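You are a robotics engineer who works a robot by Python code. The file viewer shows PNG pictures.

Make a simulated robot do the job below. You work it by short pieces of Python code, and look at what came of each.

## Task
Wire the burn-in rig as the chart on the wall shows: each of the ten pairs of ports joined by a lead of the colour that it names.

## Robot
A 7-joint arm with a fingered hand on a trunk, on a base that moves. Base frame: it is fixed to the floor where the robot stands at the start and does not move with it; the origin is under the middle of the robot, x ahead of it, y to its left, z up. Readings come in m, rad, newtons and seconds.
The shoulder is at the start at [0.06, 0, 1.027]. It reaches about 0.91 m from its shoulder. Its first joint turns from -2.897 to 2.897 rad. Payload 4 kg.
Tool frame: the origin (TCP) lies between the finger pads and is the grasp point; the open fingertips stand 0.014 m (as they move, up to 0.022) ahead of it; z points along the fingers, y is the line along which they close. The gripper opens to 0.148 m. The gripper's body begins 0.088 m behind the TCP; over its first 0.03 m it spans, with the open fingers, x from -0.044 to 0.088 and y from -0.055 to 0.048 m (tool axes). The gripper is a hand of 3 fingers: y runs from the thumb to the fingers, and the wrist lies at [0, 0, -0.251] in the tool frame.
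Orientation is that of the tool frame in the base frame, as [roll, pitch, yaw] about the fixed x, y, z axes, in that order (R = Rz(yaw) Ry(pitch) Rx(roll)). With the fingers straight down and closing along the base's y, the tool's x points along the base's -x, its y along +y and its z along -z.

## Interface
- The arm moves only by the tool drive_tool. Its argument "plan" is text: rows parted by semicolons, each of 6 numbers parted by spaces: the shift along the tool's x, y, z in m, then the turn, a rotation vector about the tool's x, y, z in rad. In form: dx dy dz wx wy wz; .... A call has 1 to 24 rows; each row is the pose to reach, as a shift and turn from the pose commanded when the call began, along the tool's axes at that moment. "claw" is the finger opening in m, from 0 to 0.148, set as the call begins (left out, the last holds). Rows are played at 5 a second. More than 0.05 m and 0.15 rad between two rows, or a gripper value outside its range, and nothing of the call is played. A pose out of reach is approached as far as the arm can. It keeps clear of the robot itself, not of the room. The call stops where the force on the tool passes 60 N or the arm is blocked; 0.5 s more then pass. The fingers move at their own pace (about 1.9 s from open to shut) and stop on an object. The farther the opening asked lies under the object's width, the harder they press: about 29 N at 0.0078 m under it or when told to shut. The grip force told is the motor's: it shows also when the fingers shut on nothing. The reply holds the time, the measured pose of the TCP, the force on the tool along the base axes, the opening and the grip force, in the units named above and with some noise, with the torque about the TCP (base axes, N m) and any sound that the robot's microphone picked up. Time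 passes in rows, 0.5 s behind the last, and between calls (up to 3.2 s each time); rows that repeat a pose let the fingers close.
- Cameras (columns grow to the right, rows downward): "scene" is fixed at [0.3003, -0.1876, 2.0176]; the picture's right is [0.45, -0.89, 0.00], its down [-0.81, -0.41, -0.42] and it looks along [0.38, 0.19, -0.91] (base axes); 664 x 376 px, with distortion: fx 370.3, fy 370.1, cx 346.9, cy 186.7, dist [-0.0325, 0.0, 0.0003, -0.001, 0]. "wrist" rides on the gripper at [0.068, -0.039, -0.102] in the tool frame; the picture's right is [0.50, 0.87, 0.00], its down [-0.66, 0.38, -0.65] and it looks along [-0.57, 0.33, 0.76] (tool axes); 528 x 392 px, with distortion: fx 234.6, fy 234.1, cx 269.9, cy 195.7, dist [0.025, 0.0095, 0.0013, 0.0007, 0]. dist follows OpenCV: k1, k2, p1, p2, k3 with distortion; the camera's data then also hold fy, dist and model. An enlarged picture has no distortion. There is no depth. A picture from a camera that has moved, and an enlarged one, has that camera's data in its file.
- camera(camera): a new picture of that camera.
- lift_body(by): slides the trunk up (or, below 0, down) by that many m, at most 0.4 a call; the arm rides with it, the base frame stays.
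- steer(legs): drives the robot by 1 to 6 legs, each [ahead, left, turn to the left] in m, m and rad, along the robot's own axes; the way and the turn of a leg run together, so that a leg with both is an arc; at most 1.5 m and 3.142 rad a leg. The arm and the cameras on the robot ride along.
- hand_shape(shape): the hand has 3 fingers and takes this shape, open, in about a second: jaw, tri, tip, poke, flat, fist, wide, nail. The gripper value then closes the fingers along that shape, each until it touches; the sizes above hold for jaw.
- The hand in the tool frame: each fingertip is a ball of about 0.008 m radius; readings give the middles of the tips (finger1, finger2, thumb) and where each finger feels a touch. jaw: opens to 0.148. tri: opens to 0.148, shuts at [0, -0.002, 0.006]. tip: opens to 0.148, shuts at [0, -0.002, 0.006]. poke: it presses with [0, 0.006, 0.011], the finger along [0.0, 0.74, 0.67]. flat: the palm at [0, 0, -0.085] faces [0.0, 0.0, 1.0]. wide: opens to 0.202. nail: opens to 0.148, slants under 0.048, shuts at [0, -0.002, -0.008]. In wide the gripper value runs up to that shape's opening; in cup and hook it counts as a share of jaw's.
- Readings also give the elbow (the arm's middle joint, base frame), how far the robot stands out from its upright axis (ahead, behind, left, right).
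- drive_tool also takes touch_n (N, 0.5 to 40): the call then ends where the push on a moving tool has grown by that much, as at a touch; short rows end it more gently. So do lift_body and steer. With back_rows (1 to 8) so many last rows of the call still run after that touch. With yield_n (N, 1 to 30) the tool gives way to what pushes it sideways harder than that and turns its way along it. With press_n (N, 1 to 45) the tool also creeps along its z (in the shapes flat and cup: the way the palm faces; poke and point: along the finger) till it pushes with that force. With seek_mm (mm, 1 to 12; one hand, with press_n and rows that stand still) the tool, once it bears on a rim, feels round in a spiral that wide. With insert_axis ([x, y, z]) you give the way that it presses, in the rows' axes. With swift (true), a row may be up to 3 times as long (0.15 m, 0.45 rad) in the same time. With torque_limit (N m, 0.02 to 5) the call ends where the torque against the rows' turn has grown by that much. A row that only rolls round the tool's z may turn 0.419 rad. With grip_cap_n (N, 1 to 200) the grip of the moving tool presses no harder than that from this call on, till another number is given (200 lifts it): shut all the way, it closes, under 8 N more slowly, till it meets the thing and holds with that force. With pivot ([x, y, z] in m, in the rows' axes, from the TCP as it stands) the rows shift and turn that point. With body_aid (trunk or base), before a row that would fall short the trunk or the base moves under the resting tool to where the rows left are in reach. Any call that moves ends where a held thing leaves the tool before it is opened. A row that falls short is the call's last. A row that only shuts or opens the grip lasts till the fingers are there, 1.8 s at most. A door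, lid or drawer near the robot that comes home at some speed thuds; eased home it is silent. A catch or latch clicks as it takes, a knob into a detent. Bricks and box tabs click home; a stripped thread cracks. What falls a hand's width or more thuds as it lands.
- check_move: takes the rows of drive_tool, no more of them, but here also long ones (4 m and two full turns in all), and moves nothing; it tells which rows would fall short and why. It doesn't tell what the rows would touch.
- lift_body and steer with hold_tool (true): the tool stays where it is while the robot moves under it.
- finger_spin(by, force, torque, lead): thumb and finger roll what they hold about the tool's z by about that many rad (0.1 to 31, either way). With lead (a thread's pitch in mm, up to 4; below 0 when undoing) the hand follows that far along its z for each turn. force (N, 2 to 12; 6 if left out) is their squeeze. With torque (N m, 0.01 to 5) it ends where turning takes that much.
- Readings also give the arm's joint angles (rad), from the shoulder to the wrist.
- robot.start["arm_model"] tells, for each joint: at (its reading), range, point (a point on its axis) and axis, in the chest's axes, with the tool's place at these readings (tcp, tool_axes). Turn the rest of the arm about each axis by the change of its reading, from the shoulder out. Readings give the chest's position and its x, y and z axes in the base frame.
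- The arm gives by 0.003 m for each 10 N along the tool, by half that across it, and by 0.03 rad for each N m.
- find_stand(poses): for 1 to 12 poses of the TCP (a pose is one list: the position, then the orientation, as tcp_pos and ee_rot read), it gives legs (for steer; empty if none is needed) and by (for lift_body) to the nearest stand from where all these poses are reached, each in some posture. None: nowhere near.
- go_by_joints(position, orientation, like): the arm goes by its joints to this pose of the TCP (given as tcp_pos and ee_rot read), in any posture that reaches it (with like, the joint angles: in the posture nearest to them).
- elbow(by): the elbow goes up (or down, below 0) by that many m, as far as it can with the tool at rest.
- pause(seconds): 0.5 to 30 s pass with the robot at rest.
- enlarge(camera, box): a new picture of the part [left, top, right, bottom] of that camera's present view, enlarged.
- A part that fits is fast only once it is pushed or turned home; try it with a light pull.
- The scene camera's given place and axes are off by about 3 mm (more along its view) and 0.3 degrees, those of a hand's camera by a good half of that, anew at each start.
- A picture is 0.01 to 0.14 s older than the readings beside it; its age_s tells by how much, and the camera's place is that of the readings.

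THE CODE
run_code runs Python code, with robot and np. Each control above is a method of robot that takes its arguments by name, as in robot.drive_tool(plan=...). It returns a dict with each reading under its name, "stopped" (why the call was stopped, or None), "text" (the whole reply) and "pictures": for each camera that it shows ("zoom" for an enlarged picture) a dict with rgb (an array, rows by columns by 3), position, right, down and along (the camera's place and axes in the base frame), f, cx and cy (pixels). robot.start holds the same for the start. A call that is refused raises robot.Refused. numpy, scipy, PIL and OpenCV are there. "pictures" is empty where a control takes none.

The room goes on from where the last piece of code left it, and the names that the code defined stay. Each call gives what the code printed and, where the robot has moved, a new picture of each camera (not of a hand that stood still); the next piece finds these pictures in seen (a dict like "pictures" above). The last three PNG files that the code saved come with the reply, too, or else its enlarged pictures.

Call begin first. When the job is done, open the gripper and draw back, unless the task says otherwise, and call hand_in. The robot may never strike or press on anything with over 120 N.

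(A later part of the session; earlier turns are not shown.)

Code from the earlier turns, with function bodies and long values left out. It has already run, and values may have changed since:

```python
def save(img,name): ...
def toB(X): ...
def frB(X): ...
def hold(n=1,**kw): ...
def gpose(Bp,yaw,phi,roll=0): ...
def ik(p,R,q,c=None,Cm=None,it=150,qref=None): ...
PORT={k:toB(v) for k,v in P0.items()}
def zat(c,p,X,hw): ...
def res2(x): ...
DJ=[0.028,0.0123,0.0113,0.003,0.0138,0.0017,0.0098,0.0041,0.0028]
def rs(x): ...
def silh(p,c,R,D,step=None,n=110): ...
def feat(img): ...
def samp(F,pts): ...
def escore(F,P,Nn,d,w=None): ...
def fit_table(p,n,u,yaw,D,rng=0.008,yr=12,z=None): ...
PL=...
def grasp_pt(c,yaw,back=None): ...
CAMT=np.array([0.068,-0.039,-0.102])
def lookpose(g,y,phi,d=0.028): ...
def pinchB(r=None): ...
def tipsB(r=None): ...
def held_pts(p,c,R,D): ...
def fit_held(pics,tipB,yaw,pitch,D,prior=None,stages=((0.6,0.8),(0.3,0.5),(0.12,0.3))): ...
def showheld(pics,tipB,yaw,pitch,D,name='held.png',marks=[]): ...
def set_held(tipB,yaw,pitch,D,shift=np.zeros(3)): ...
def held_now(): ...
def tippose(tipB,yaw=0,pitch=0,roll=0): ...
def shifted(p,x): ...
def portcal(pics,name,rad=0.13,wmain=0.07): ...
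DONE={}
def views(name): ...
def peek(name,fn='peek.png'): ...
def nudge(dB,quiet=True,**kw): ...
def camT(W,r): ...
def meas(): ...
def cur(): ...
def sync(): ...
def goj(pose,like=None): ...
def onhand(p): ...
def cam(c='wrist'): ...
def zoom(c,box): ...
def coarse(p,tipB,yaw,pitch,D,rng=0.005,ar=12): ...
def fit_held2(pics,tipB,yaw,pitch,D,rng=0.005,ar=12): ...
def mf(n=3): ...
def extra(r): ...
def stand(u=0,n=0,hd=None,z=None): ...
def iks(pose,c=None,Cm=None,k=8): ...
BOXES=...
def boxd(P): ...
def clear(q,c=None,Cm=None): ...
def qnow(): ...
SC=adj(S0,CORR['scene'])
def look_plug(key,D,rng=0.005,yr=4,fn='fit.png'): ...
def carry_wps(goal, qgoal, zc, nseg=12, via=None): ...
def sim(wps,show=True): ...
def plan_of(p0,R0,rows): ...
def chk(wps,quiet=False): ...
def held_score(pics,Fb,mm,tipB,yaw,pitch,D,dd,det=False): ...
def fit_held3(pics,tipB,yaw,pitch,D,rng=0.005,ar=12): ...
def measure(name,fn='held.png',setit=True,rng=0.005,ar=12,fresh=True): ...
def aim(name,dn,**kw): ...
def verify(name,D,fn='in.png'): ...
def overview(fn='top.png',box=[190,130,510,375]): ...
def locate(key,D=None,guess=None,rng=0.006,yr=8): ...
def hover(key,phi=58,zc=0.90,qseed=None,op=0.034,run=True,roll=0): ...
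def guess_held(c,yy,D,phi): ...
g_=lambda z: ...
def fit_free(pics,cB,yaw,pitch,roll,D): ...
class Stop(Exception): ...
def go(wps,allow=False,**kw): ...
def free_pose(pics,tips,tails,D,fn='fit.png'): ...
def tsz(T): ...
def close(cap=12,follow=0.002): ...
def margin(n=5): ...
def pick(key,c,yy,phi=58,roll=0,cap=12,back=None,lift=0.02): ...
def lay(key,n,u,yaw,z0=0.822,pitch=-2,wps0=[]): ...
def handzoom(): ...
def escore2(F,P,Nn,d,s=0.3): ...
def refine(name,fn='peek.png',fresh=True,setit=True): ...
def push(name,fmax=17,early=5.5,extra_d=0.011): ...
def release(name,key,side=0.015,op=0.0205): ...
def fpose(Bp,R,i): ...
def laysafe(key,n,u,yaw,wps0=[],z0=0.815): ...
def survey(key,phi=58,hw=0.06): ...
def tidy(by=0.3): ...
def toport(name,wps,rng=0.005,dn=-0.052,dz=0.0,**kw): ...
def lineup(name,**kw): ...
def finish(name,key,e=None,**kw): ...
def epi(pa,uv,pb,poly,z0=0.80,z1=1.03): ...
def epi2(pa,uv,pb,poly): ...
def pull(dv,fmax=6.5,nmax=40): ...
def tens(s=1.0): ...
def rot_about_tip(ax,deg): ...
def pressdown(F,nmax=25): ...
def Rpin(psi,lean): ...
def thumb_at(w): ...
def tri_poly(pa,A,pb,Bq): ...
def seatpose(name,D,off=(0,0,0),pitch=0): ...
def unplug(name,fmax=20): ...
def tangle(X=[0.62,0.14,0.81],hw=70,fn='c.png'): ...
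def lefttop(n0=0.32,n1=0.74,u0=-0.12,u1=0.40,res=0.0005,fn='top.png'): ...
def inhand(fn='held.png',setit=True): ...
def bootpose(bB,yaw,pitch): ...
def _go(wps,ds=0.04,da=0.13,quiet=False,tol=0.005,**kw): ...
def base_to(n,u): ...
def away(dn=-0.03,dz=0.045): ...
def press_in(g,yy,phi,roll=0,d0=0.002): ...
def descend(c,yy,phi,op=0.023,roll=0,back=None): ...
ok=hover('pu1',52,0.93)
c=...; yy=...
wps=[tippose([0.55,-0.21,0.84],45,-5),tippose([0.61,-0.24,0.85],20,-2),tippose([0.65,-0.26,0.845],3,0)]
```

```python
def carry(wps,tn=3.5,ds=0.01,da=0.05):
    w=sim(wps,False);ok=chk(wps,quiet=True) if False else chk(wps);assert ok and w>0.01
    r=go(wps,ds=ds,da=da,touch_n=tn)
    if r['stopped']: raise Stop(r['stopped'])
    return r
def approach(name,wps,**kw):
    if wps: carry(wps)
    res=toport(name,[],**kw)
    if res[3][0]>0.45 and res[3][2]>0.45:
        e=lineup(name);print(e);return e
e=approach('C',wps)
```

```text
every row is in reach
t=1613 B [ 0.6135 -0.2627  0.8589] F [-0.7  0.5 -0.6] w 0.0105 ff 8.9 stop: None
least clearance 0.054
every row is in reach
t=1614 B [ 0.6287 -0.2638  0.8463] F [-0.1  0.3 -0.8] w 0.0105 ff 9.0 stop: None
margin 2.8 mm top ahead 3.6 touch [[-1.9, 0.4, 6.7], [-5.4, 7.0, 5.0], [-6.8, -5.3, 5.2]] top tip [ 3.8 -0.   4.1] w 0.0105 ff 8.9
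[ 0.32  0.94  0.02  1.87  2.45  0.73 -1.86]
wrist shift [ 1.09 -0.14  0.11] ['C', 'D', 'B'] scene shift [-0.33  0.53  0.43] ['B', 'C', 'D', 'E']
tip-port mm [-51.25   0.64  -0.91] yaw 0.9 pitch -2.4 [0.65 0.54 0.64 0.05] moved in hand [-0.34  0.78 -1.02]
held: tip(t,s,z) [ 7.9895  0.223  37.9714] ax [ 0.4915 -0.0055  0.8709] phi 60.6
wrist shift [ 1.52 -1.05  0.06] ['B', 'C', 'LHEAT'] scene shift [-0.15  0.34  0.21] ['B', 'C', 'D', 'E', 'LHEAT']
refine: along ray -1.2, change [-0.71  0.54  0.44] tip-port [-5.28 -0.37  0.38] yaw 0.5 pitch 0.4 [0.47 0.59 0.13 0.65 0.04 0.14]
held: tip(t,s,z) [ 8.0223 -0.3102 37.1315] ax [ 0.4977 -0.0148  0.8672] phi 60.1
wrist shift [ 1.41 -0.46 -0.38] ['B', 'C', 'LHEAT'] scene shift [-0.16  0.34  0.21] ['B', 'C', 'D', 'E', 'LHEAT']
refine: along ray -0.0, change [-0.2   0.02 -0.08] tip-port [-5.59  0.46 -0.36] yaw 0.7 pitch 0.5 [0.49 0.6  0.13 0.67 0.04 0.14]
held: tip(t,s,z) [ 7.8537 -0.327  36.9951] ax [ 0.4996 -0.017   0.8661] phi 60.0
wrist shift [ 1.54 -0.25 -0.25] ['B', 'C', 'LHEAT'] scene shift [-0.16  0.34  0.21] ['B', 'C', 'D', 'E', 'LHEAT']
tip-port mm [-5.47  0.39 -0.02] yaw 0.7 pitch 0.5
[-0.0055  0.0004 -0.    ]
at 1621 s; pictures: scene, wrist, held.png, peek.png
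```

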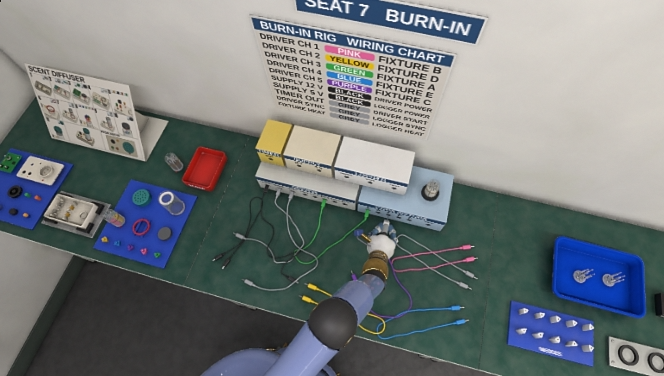

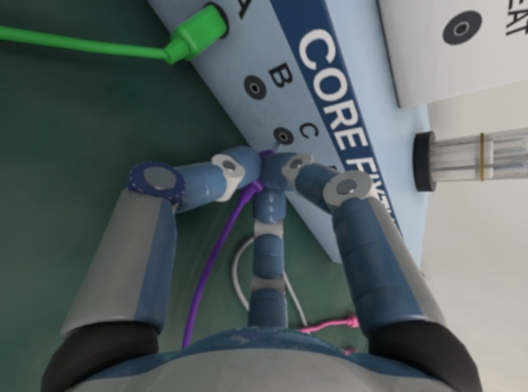

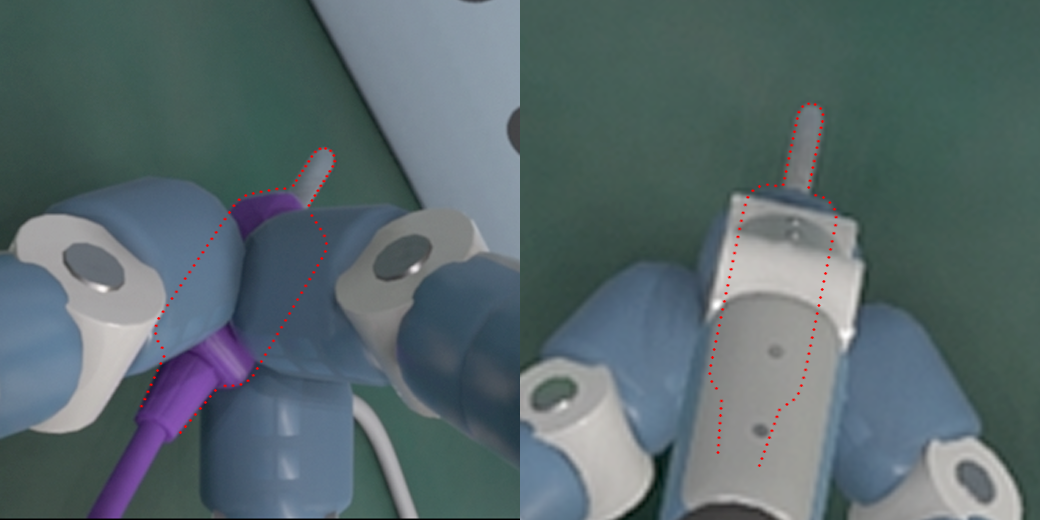

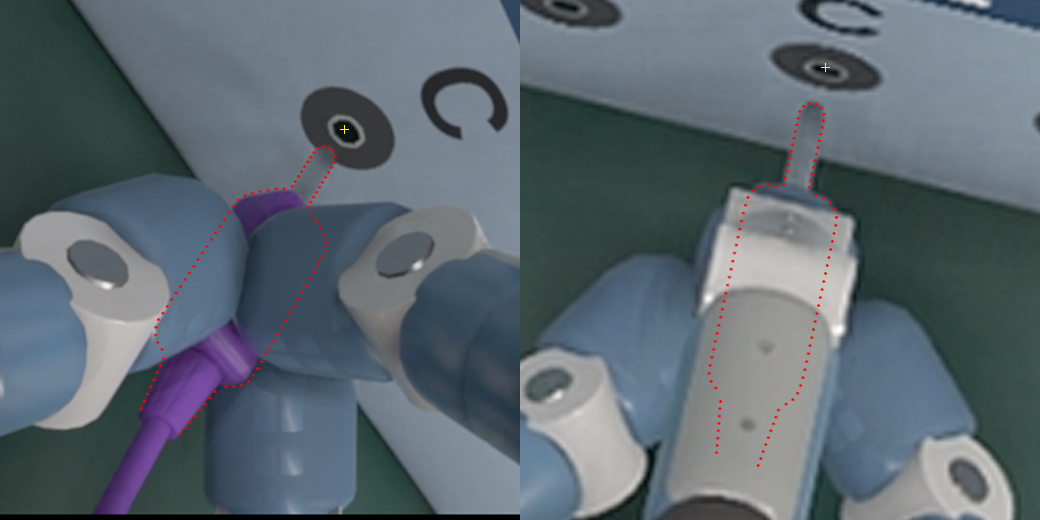

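```python
hold(1,grip_cap_n=15);ok=finish('C','pu1',e);print(DONE)
```

```text
>> ['heard: snap']
0.5:0.3/0.2/-0.2(11) 2.0:0.1/-0.2/0.2(11) 3.5:1.7/-0.3/0.5(10) 5.0:3.4/0.4/1.2(14) 6.5:4.7/0.2/1.9(16) 8.0:2.9/-0.6/1.3(15) 9.5:4.5/-0.1/1.5(14) 11.0:6.5/0.3/2.0(15) 12.5:7.8/0.5/2.7(15) 14.0:10.0/0.4/2.9(15) 15.5:11.0/0.4/2.9(15) 17.0:12.3/0.2/3.6(15) 18.5:9.7/1.0/2.7(15)
SNAP ff 15.1 [[-0.6, -1.6, 10.2], [-6.8, 5.3, 5.6], [-5.9, -6.5, 4.2]]
seat force [-10.7   0.7   3.1]
open [-0.2  0.   0.1] 0.0203 None
{'DPOWER': 'k2a', 'CH3': 'gr1', 'A': 'gr2', 'START': 'g1b', 'DSYNC': 'g2a', 'C': 'pu1'}
at 1653 s; pictures: scene, wrist, in.png
```

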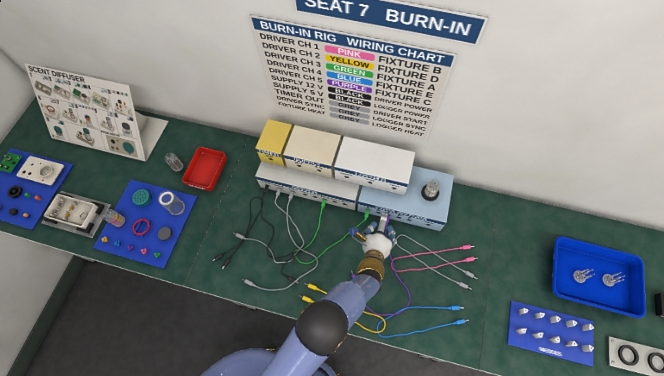

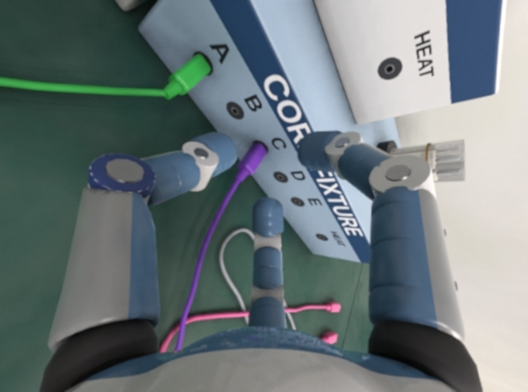

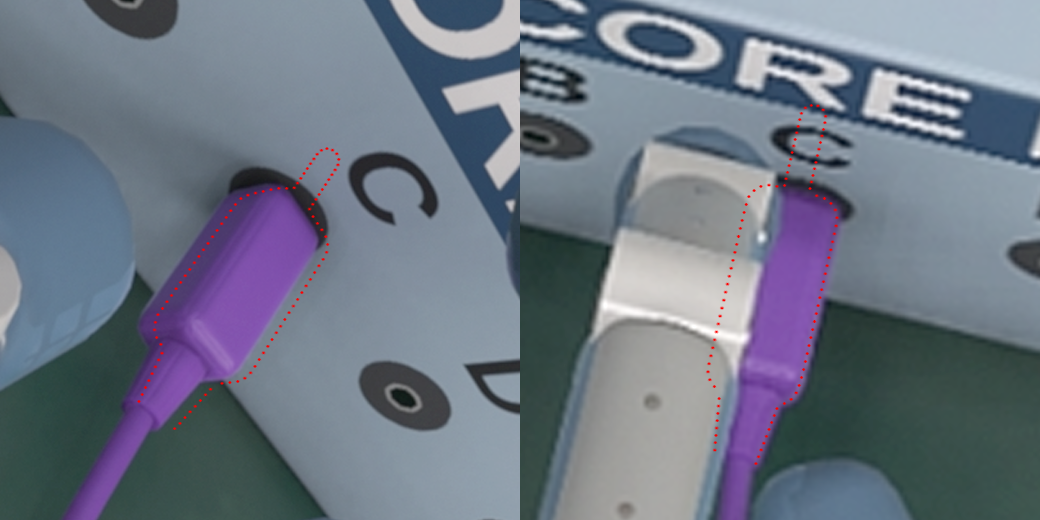

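```python
away()
wps=[gpose([0.58,-0.1,0.97],25,50),gpose([0.56,0.15,0.99],35,45)];assert chk(wps);r=go(wps,ds=0.03,da=0.1);print(np.round(qnow(),2));overview()
```

```text
every row is in reach
t=1659 B [0.5612 0.149  1.0012] F [ 0.6 -0.4 -0.3] w 0.0395 ff 0.0 stop: None
[-0.1   0.41  0.43  2.07  1.99  0.11 -1.29]
at 1659 s; pictures: scene, wrist, top.png
```

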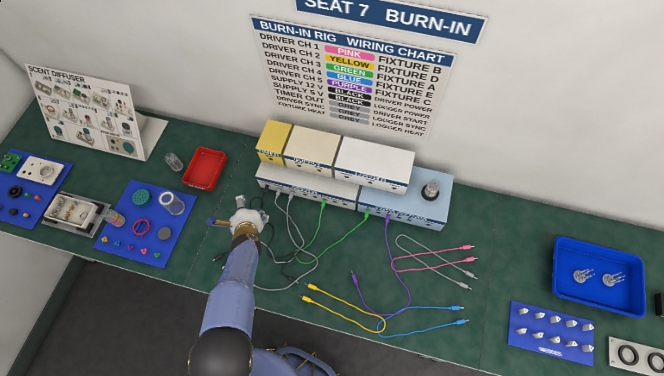

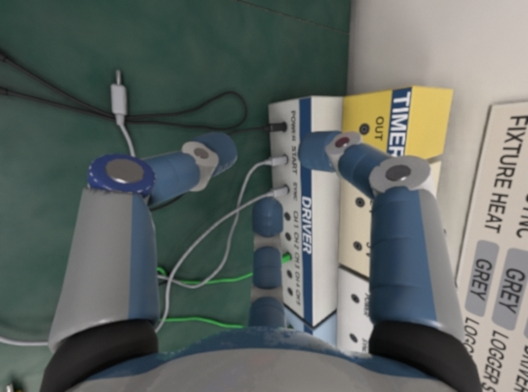

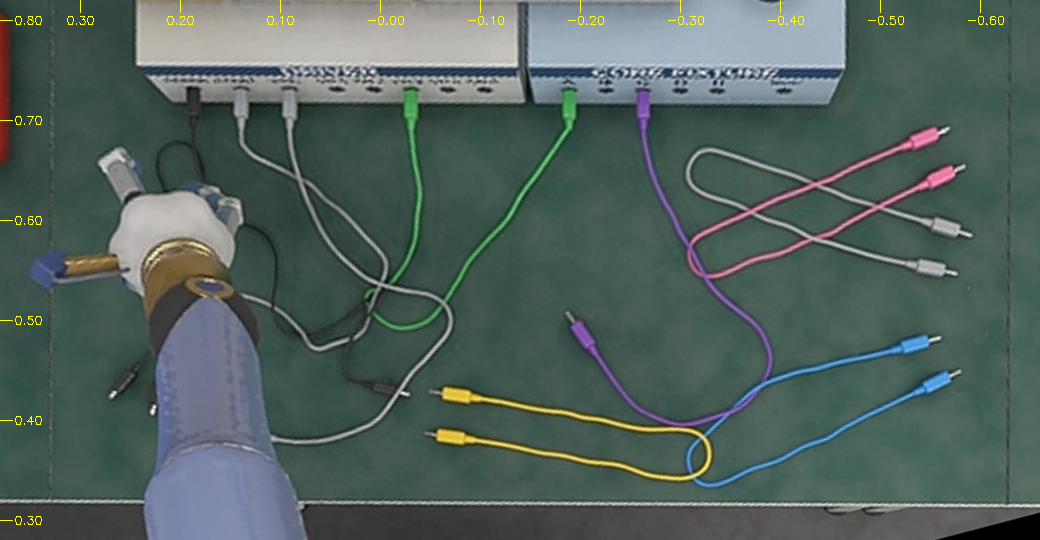

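```python
z,c,yy,sc=locate('pu2',guess=(0.486,-0.202,37))
ok=hover('pu2',57,0.93,np.array([0.45,0.9,-0.1,1.8,1.3,1.05,-1.6]))
if ok: tidy();c,yy,sc=look_plug('pu2',DJ)
```

```text
scene pu2 [ 0.4849 -0.2029  0.8062] 34.4 0.9
q goal [ 0.63  0.77  0.06  2.1   1.55  0.93 -1.77] 1.3176171151184438e-07 {'wrist': 0.096, 'fore': 0.096, 'palm': 0.029, 'cam': 0.086}
every row is in reach
least clearance 0.049
t=1664 B [ 0.4661 -0.2002  0.8405] F [ 0.4 -0.4 -0.8] w 0.0346 ff 0.1 stop: None
[ 0.45  0.89 -0.16  2.1   1.69  1.09 -1.9 ]
elbow [ 0.256 -0.236  1.29 ] [ 0.44  0.89 -0.16  2.1   1.69  1.09 -1.9 ] None ['out of reach, approached as far as the arm can: row 1'] tcp-cmd [-1.4 -2.2  0.3]
plug pu2 [ 0.4848 -0.2019  0.8062] 34.1 score 0.91 vs map [-0.1  1. ] -0.3
at 1665 s; pictures: scene, wrist, fit.png
```

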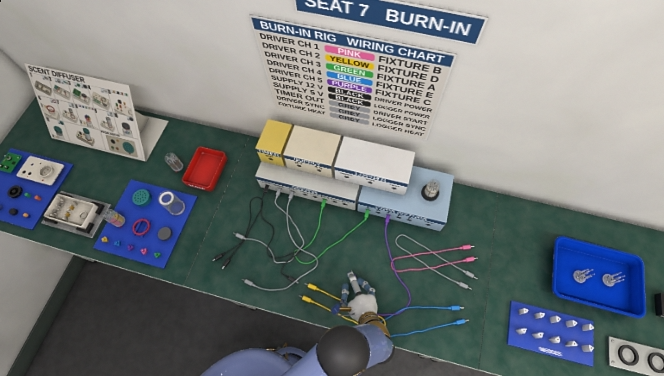

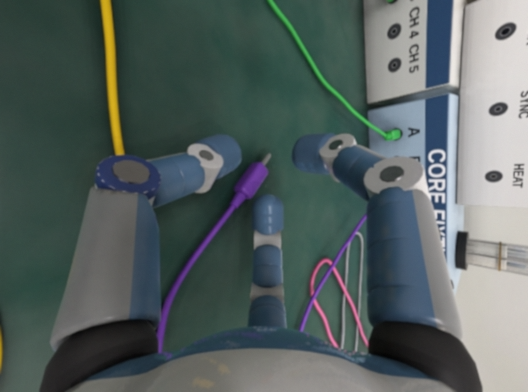

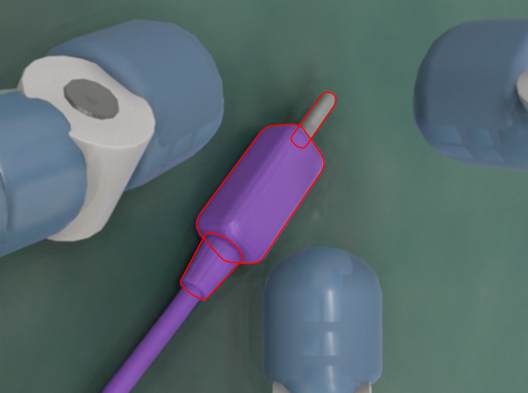

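```python
m=pick('pu2',c,yy,54,lift=0.012,cap=13);res=inhand()
wps=[tippose([0.52,-0.18,0.845],32,-5),tippose([0.58,-0.14,0.865],18,-2),tippose([0.645,-0.112,0.855],3,0)]
print(sim(wps+[tippose(PORT['CH5']+[-0.052,0,0]),tippose(PORT['CH5']+[0.015,0,0])]));print(chk(wps+[tippose(PORT['CH5']+[0.015,0,0])]))
```

```text
down at pinch z 0.8055 F [ 0.5  0.3 10.3] w 0.0195 touch [None, [-14.8, 17.6, 10.8], [-13.9, -13.5, 14.1]] tips z [0.83   0.809  0.8091]
closed: w 0.0097 ff 12.7 F [-0.5  1.4  7.7] tips [[6.0, -0.2, 4.0], [-4.3, 12.1, 5.2], [-6.2, -10.3, 4.8]] touch [[4.7, -0.1, 13.1], [-3.9, 6.5, 4.7], [-6.5, -4.9, 5.5]]
margin 3.2 mm top ahead 4.8 touch [[-0.8, 0.4, 8.3], [-5.4, 6.7, 6.0], [-6.2, -5.5, 5.0]] top tip [ 3.5 -0.1  4.5] w 0.009 ff 9.2
(array([ 0.5098, -0.1874,  0.8085]), np.float64(32.85281135742116), np.float64(-8.071893396837055), array([0.52, 0.53, 0.72, 0.27], dtype=float32))
held: tip(t,s,z) [ 6.1502  2.0039 38.2481] ax [0.4682 0.0213 0.8834] phi 62.1
tips above plug axis [13.7  4.3  4.8] behind the pin tip [-30.6 -33.5 -35.6]
[ 0.49  -0.198  0.85 ] yaw 32 pitch -5 [ 0.43  0.83 -0.13  2.09  1.7   1.05 -1.82] 0.0 0.069
[ 0.546 -0.15   0.868] yaw 18 pitch -2 [ 0.3   0.78  0.    2.21  2.23  0.95 -1.96] 0.0 0.083
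[ 0.61  -0.113  0.857] yaw 3 pitch 0 [ 0.    0.84  0.    2.15  2.83  0.94 -2.05] 0.0 0.068
[ 0.63  -0.107  0.836] yaw -0 pitch 0 [-0.2   0.93 -0.17  2.07  2.86  0.96 -1.91] 0.0235 0.046
[ 0.697 -0.107  0.836] yaw -0 pitch 0 [-0.32  1.02 -0.3   1.82  2.86  0.8  -1.72] 0.0095 0.047
0.046
every row is in reach
True
at 1684 s; pictures: scene, wrist, held.png
```

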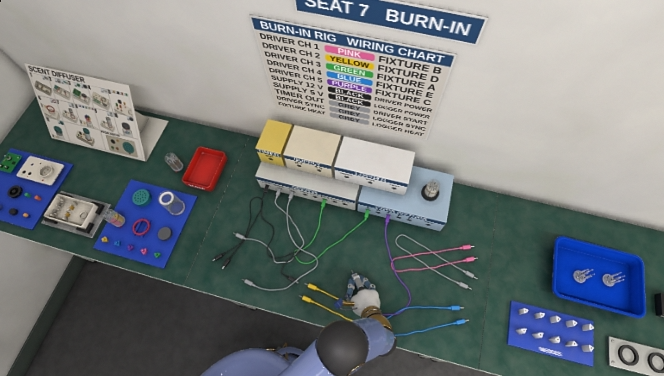

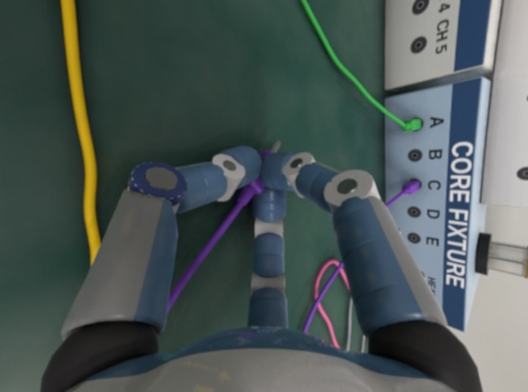

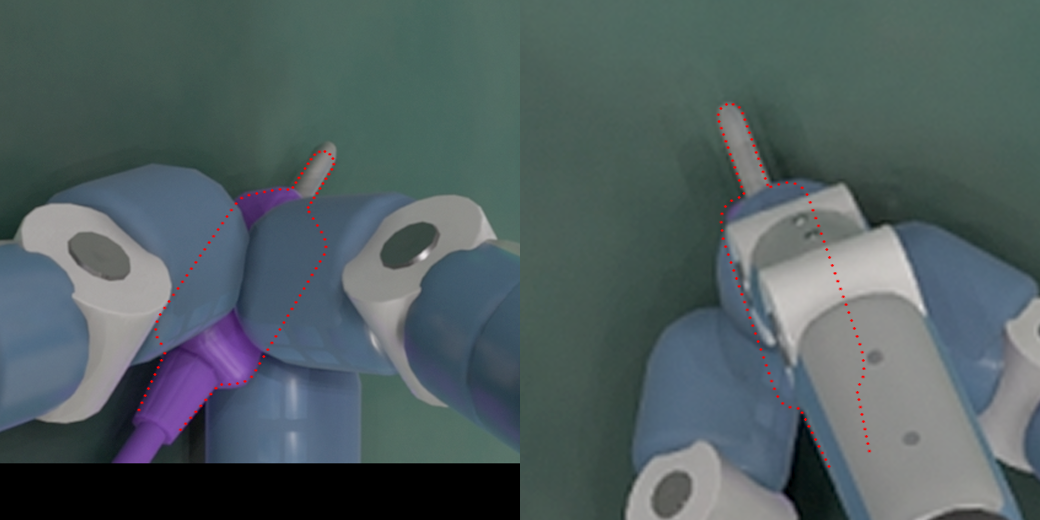

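```python
r=carry([tippose([0.52,-0.18,0.845],32,-5),tippose([0.56,-0.21,0.87],20,-3)])
base_to(-0.02,0.055);m=margin(2);print(held_now())
wps=[tippose([0.60,-0.113,0.865],12,-2),tippose([0.645,-0.112,0.855],3,0)]
print(sim(wps+[tippose(PORT['CH5']+[-0.052,0,0]),tippose(PORT['CH5']+[0.015,0,0])]));print(chk(wps+[tippose(PORT['CH5']+[0.015,0,0])]))
z=tangle([0.47,-0.33,0.805],60)
```

```text
every row is in reach
t=1688 B [ 0.5256 -0.224   0.8853] F [ 0.5 -0.6  0.4] w 0.009 ff 9.3 stop: None
steer [-0.017  0.093 -0.003] None []
robot [-0.0283, 0.0482, 0.0] chest [-0.0203  0.0527  1.1049] tcp [ 0.5281 -0.131   0.8845]
margin 2.9 mm top ahead 4.8 touch [[-1.0, 0.9, 8.0], [-5.6, 6.8, 5.8], [-6.1, -6.3, 4.5]] top tip [3.9 0.  4.8] w 0.0089 ff 8.7
(array([ 0.5624, -0.12  ,  0.8701]), np.float64(19.663710883274675), np.float64(-3.0978996913512424))
[ 0.565 -0.119  0.868] yaw 12 pitch -2 [ 0.33  0.81 -0.05  2.1   2.21  0.93 -1.86] 0.0 0.083
[ 0.61  -0.113  0.857] yaw 3 pitch 0 [ 0.21  0.88 -0.03  2.05  2.54  0.91 -1.93] 0.0 0.068
[ 0.63  -0.107  0.836] yaw -0 pitch 0 [ 0.12  0.95 -0.06  1.98  2.66  0.91 -1.93] 0.0 0.047
[ 0.697 -0.107  0.836] yaw -0 pitch 0 [ 0.06  1.02 -0.08  1.73  2.65  0.75 -1.82] 0.0 0.047
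0.047
every row is in reach
True
at 1692 s; pictures: scene, wrist, c.png
```

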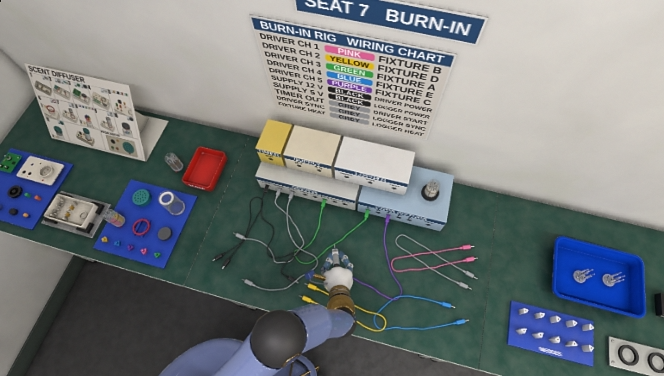

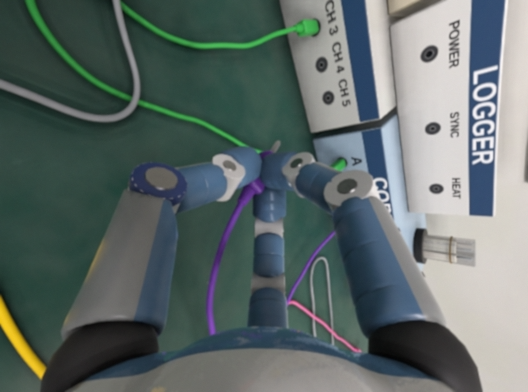

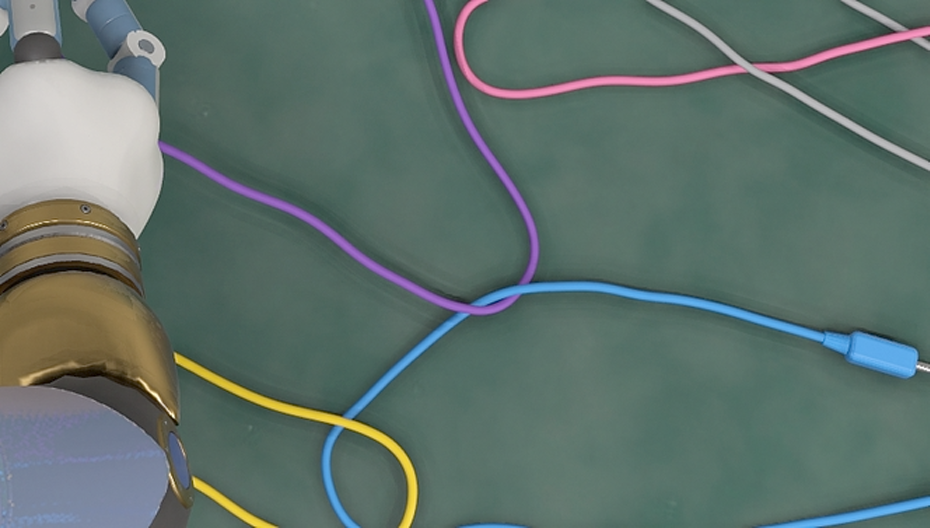

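```python
e=approach('CH5',wps);print(mf(3)[0])
```

```text
every row is in reach
t=1695 B [ 0.6086 -0.1104  0.8678] F [-0.9 -0.4 -0.1] w 0.0089 ff 9.1 stop: None
least clearance 0.047
every row is in reach
t=1696 B [ 0.6277 -0.1062  0.8461] F [-0.5  0.3  0.3] w 0.0089 ff 8.9 stop: None
margin 2.4 mm top ahead 2.8 touch [[-2.0, -0.1, 7.0], [-5.2, 6.7, 5.9], [-5.6, -5.6, 5.2]] top tip [3.9 0.  4.8] w 0.0089 ff 9.3
[ 0.16  0.94 -0.02  1.98  2.66  0.89 -1.96]
wrist shift [ 0.41  1.75 -1.19] ['CH5', 'CH4'] scene shift [-0.16  0.27  0.09] ['B', 'CH2', 'CH4', 'CH5']
tip-port mm [-52.78   4.91   0.68] yaw 5.2 pitch 3.1 [0.64 0.57 0.73 0.37] moved in hand [-1.19  3.15  1.87]
held: tip(t,s,z) [ 7.2793 -1.1741 36.3838] ax [ 0.5145 -0.069   0.8547] phi 59.0
wrist shift [1.41 1.01 0.27] ['CH4', 'CH5'] scene shift [0.08 0.25 0.01] ['B', 'CH2', 'CH4', 'CH5', 'LPOWER']
refine: along ray 0.4, change [ 0.38 -0.04 -0.53] tip-port [-3.61 -0.79  0.93] yaw 0.2 pitch 0.1 [0.49 0.6  0.1  0.51 0.57 0.21]
held: tip(t,s,z) [ 7.0218 -1.1572 36.9884] ax [ 0.516  -0.0729  0.8535] phi 58.8
wrist shift [1.45 1.41 0.23] ['CH4', 'CH5'] scene shift [0.08 0.24 0.01] ['B', 'CH2', 'CH4', 'CH5', 'LPOWER']
refine: along ray -0.0, change [0.01 0.01 0.02] tip-port [-3.57  0.1   0.35] yaw 0.2 pitch 0.1 [0.48 0.6  0.1  0.51 0.57 0.22]
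held: tip(t,s,z) [ 7.0421 -1.1715 36.9826] ax [ 0.5161 -0.0731  0.8534] phi 58.8
[-0.0036  0.0001  0.0003]
[-0.0251  0.0258 -0.49  ]
at 1703 s; pictures: scene, wrist, held.png, peek.png
```

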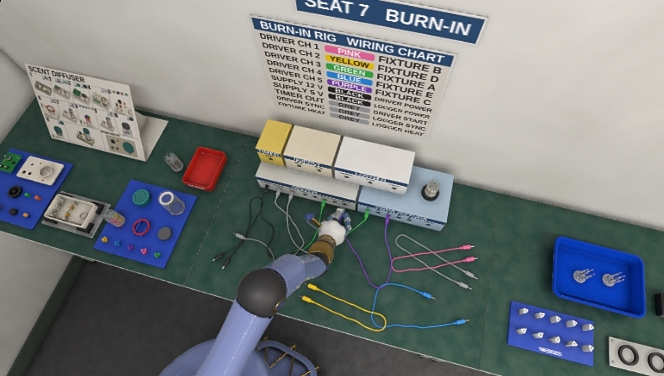

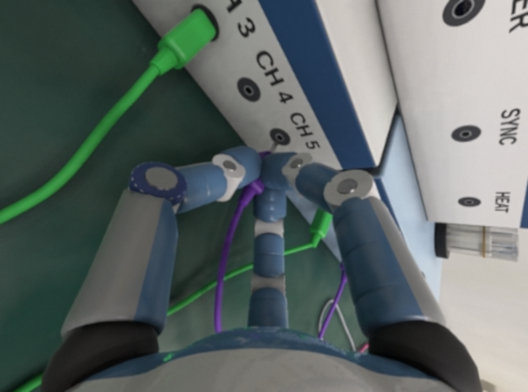

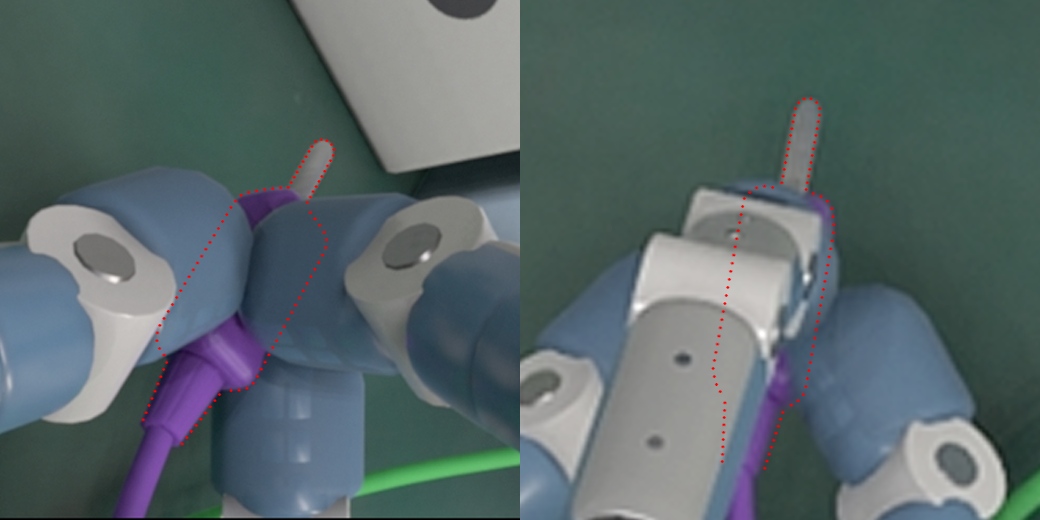

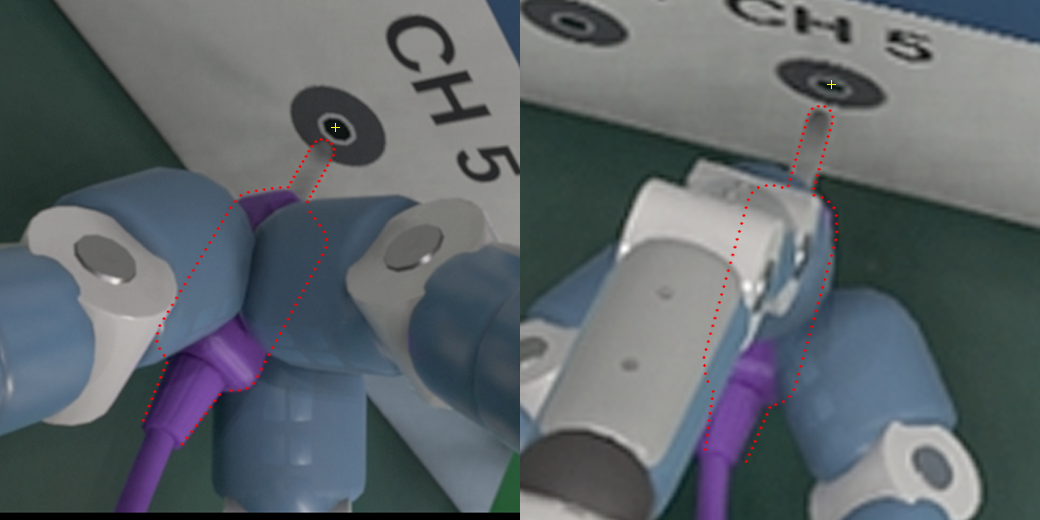

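```python
hold(1,grip_cap_n=15);ok=finish('CH5','pu2',e);print(DONE)
```

```text
>> ['heard: snap']
0.5:-0.2/-0.1/-0.4(10) 2.0:0.2/-0.1/-0.2(11) 3.5:0.4/-0.6/0.4(10) 5.0:2.3/-0.5/1.2(15) 6.5:3.2/-0.4/1.4(15) 8.0:3.8/-0.4/1.8(15) 9.5:2.7/-0.5/1.5(15) 11.0:4.5/-0.3/2.1(15) 12.5:6.6/-0.2/2.0(15) 14.0:8.2/-0.1/2.6(15) 15.5:9.4/0.3/3.2(15) 17.0:11.5/-0.1/2.8(15) 18.5:9.2/-0.2/1.9(15) 20.0:9.7/-0.0/2.8(15)
SNAP ff 15.3 [[-0.8, -1.2, 10.2], [-5.1, 6.2, 5.4], [-6.2, -6.5, 4.5]]
seat force [-11.   -0.2   2.4]
open [-0.5  0.2 -0.3] 0.0202 [[21.0, -3.2, 11.9], None, None]
{'DPOWER': 'k2a', 'CH3': 'gr1', 'A': 'gr2', 'START': 'g1b', 'DSYNC': 'g2a', 'C': 'pu1', 'CH5': 'pu2'}
at 1733 s; pictures: scene, wrist, in.png
```

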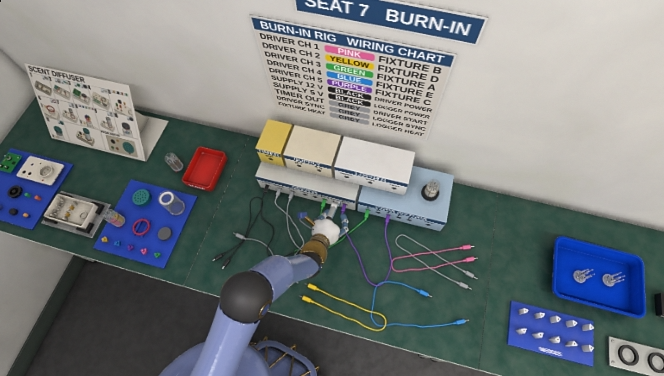

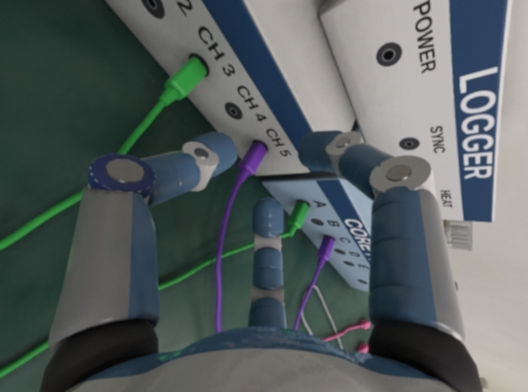

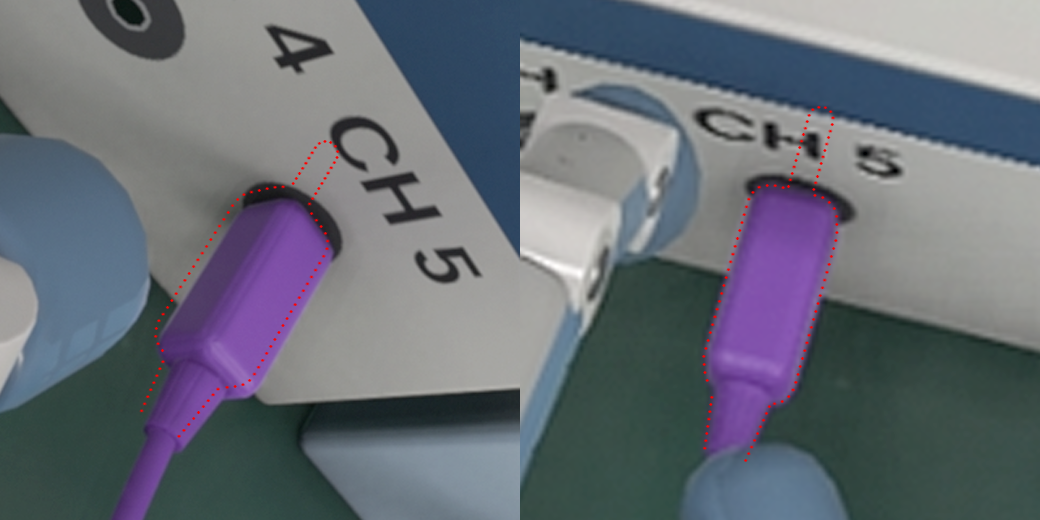

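```python
away()
wps=[gpose([0.56,-0.05,1.0],15,45),gpose([0.56,0.15,1.05],25,45)];assert chk(wps);r=go(wps,ds=0.03,da=0.1);print(np.round(qnow(),2));overview()
r=goj(gpose([0.50,0.0,1.05],60,50),[0.3,0.4,0,2.0,-1.8,-0.9,1.3])
```

```text
every row is in reach
t=1739 B [0.5629 0.151  1.0624] F [0. 0. 0.] w 0.0399 ff 0.2 stop: None
[ 0.06  0.21  0.41  2.11  1.05  0.18 -0.27]
t=1742 B [0.4997 0.0003 1.0598] F [-0.1  0.7 -0.5] w 0.0399 ff 0.0 stop: None
[-0.175  0.41  -0.578  1.936 -1.97  -1.297  1.936]
at 1742 s; pictures: scene, wrist, top.png
```

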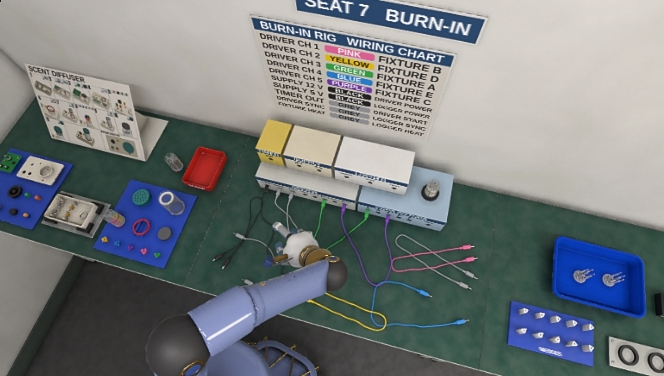

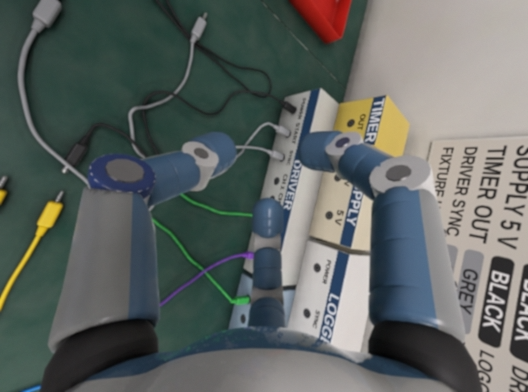

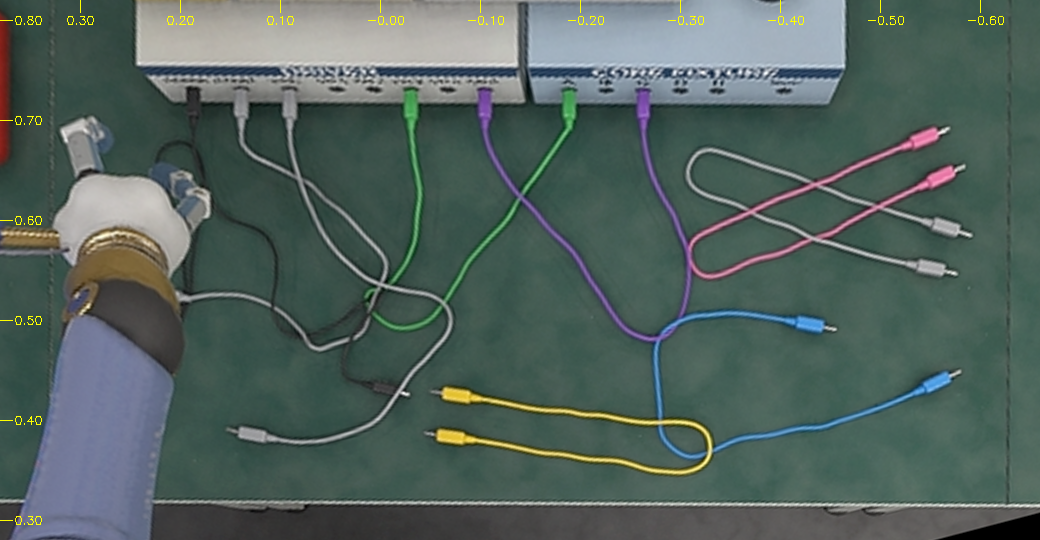

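```python
z=tangle([0.60,-0.45,0.803],50,'c.png')
for k in ('pk1','pk2','g3a','g3b'): locate(k)
locate('bl1',guess=(0.495,-0.43,-98));locate('bl2',guess=(0.44,-0.555,-62))
base_to(-0.01,-0.22)
for k in ('pk1','pk2','g3a','g3b','bl1','bl2'):
    n,u,y=PL[k];q,e=ik(*gpose(grasp_pt([n,u,0.8095],y),y,55),np.array([-0.3,1.0,0.2,1.75,1.7,-1.3,0.5]));print(k,np.round(q,2),round(e,5),clear(q))
```

```text
scene pk1 [ 0.6806 -0.5432  0.8062] -68.2 0.9
scene pk2 [ 0.642  -0.5598  0.8062] -64.6 0.92
scene g3a [ 0.592  -0.5646  0.8062] -106.6 0.86
scene g3b [ 0.5514 -0.5497  0.8062] -101.0 0.84
scene bl1 [ 0.4954 -0.429   0.8062] -100.0 0.89
scene bl2 [ 0.4374 -0.5553  0.8062] -64.0 0.89
steer [ 0.065 -0.265 -0.   ] None []
robot [0.0351, -0.2182, -0.003] chest [-0.0123 -0.2212  1.1047] tcp [ 0.5082 -0.273   1.0601]
pk1 [ 0.04  1.22  0.09  1.21  1.54 -0.81  0.13] 0.0 {'wrist': 0.079, 'fore': 0.079, 'palm': 0.023, 'cam': 0.004}
pk2 [ 0.07  1.12  0.03  1.45  1.34 -0.71  0.35] 0.0 {'wrist': 0.103, 'fore': 0.103, 'palm': 0.032, 'cam': 0.022}
g3a [ 0.09  1.41  0.23  0.81  1.89 -1.37  0.1 ] 0.0 {'wrist': 0.041, 'fore': 0.041, 'palm': 0.032, 'cam': 0.043}
g3b [ 0.09  1.2   0.18  1.28  1.82 -1.2   0.31] 1e-05 {'wrist': 0.088, 'fore': 0.088, 'palm': 0.032, 'cam': 0.062}
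bl1 [-0.1   1.07  0.18  1.63  1.9  -1.23  0.6 ] 1e-05 {'wrist': 0.103, 'fore': 0.103, 'palm': 0.032, 'cam': 0.089}
bl2 [ 0.17  0.9  -0.03  2.23  0.71 -0.93  1.06] 0.0 {'wrist': 0.103, 'fore': 0.103, 'palm': 0.032, 'cam': 0.089}
at 1746 s; pictures: scene, wrist, c.png
```

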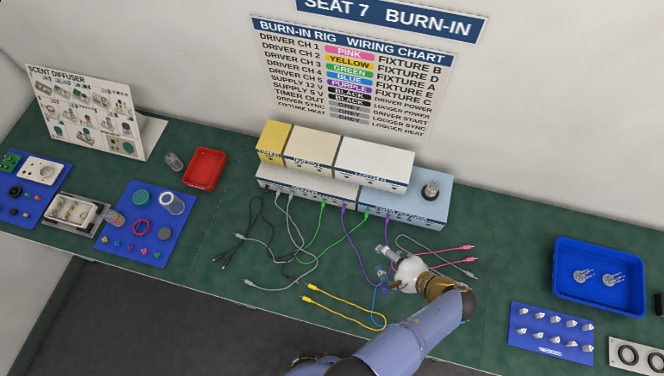

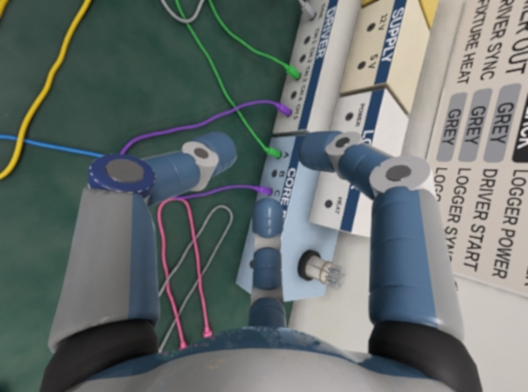

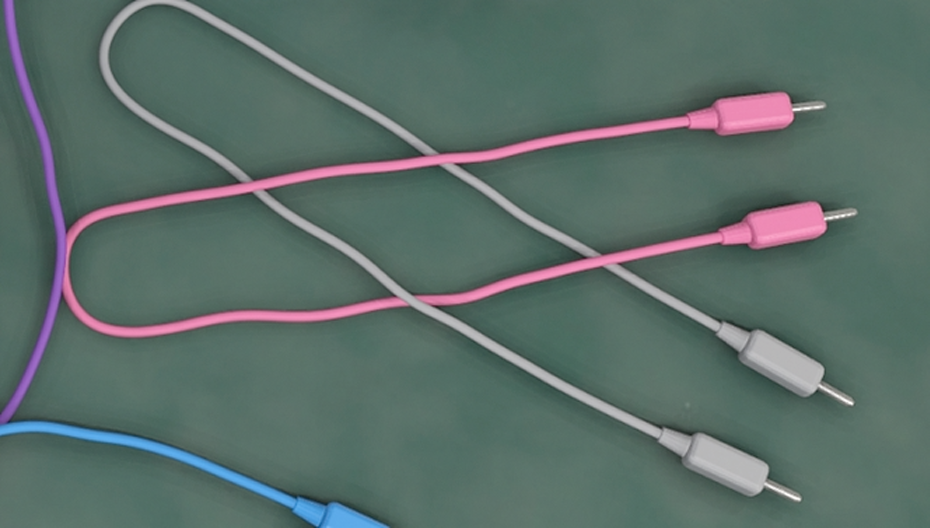

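```python
n,u,y=PL['pk1']
for phi in (55,50,47):
  for dy in (0,6,10):
    P=gpose(grasp_pt([n,u,0.8075],y+dy),y+dy,phi);q,e=ik(*P,np.array([0.04,1.2,0.1,1.2,1.5,-0.8,0.1]));print(phi,dy,clear(q),np.round(toB(P[0]+P[1]@CAMT),3))
```

```text
55 0 {'wrist': 0.078, 'fore': 0.078, 'palm': 0.023, 'cam': 0.002} [ 0.719 -0.456  0.909]
55 6 {'wrist': 0.095, 'fore': 0.095, 'palm': 0.03, 'cam': 0.002} [ 0.709 -0.452  0.909]
55 10 {'wrist': 0.101, 'fore': 0.101, 'palm': 0.03, 'cam': 0.004} [ 0.703 -0.451  0.909]
50 0 {'wrist': 0.084, 'fore': 0.084, 'palm': 0.02, 'cam': 0.007} [ 0.722 -0.464  0.914]
50 6 {'wrist': 0.099, 'fore': 0.099, 'palm': 0.029, 'cam': 0.007} [ 0.714 -0.46   0.914]
50 10 {'wrist': 0.109, 'fore': 0.109, 'palm': 0.034, 'cam': 0.008} [ 0.708 -0.458  0.914]
47 0 {'wrist': 0.088, 'fore': 0.088, 'palm': 0.019, 'cam': 0.01} [ 0.724 -0.469  0.916]
47 6 {'wrist': 0.102, 'fore': 0.102, 'palm': 0.027, 'cam': 0.01} [ 0.716 -0.465  0.916]
47 10 {'wrist': 0.11, 'fore': 0.11, 'palm': 0.033, 'cam': 0.01} [ 0.711 -0.463  0.916]
at 1746 s; pictures: none, as the robot has not moved
```

```python
wps=[gpose([0.55,-0.36,1.02],10,50),gpose([0.60,-0.47,0.98],-45,50)];print(sim(wps));assert chk(wps);r=go(wps,ds=0.03,da=0.1);tidy()
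ok=hover('pk1',49,0.95)
if ok: tidy();c,yy,sc=look_plug('pk1',DJ)
```

```text
[ 0.55 -0.36  1.02] yaw 10 pitch -40 [-0.26  0.3  -0.57  2.2  -1.38 -0.63  2.04] 0.0 0.25
[ 0.6  -0.47  0.98] yaw -45 pitch -40 [-0.65  0.71 -0.87  1.94 -0.19 -0.04  1.94] 0.0 0.174
0.174
every row is in reach
t=1750 B [ 0.5999 -0.4711  0.9915] F [-0.4  0.1  0.4] w 0.0399 ff 0.0 stop: None
elbow [ 0.254 -0.216  1.373] [-0.39  0.57 -0.52  1.94  1.29 -0.2   0.31] None ['out of reach, approached as far as the arm can: row 1'] tcp-cmd [ 0.1 -0.4  0. ]
q goal [ 0.12  1.08  0.18  1.24  1.72 -0.8  -0.13] 6.880179113757414e-06 {'wrist': 0.087, 'fore': 0.087, 'palm': 0.02, 'cam': 0.01}
every row is in reach
least clearance 0.011
at 1752 s; pictures: scene, wrist
```

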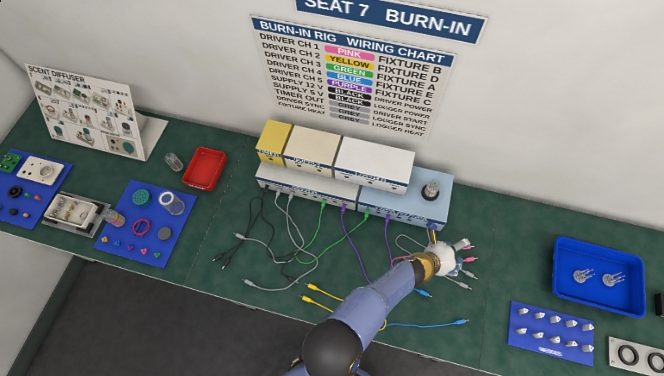

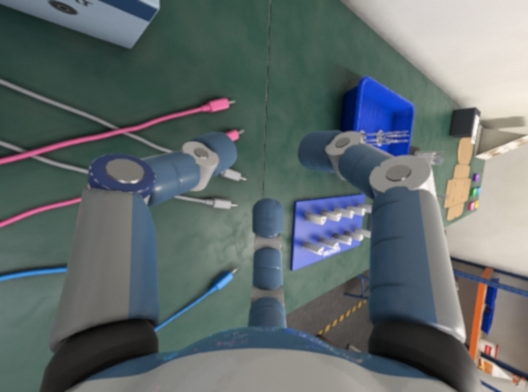

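```python
print(BOXES)
n,u,y=PL['pk1'];y2=y+6;g=grasp_pt([n,u,0.8095],y2)
wps=[gpose(g+[-0.01,0,0.09],y2,49),gpose(g+[0.002,0.006,0.03],y2,49)]
print(sim(wps));assert chk(wps);r=go(wps,ds=0.01,da=0.08,claw=0.05,touch_n=3);print(np.round(qnow(),2),clear(qnow()))
c,yy,sc=look_plug('pk1',DJ)
save(g_(zat('scene',SC,frB([0.71,-0.47,0.88]),45)),'b.png')
```

```text
[([0.7175, -0.46, 0.8], [0.93, 0.21, 0.886]), ([0.7775, -0.315, 0.88], [0.93, 0.205, 0.977]), ([0.78, -0.46, 0.88], [0.87, -0.36, 0.98]), ([0.95, -2, 0], [1.2, 2, 2]), ([0.315, -2, 0.74], [1.0, 2, 0.801]), ([0.3, 0.36, 0.8], [1.0, 2, 0.87]), ([0.3, -2, 0.8], [1.0, -0.7, 0.87])]
[ 0.668 -0.538  0.9  ] yaw -62 pitch -41 [-0.14  0.96 -0.28  1.4   2.04 -0.47 -0.25] 0.0 0.051
[ 0.68  -0.532  0.84 ] yaw -62 pitch -41 [-0.13  1.11 -0.25  1.31  1.95 -0.47 -0.12] 0.0 0.03
0.03
every row is in reach
t=1760 B [ 0.6796 -0.5332  0.8501] F [-0.2 -0.4  0.1] w 0.0493 ff 0.1 stop: None
[-0.16  1.12 -0.31  1.31  2.01 -0.45 -0.15] {'wrist': 0.119, 'fore': 0.119, 'palm': 0.034, 'cam': 0.03}
plug pk1 [ 0.6811 -0.5396  0.8062] -68.5 score 0.83 vs map [0.4 3.5] -0.3
at 1761 s; pictures: scene, wrist, fit.png, b.png
```

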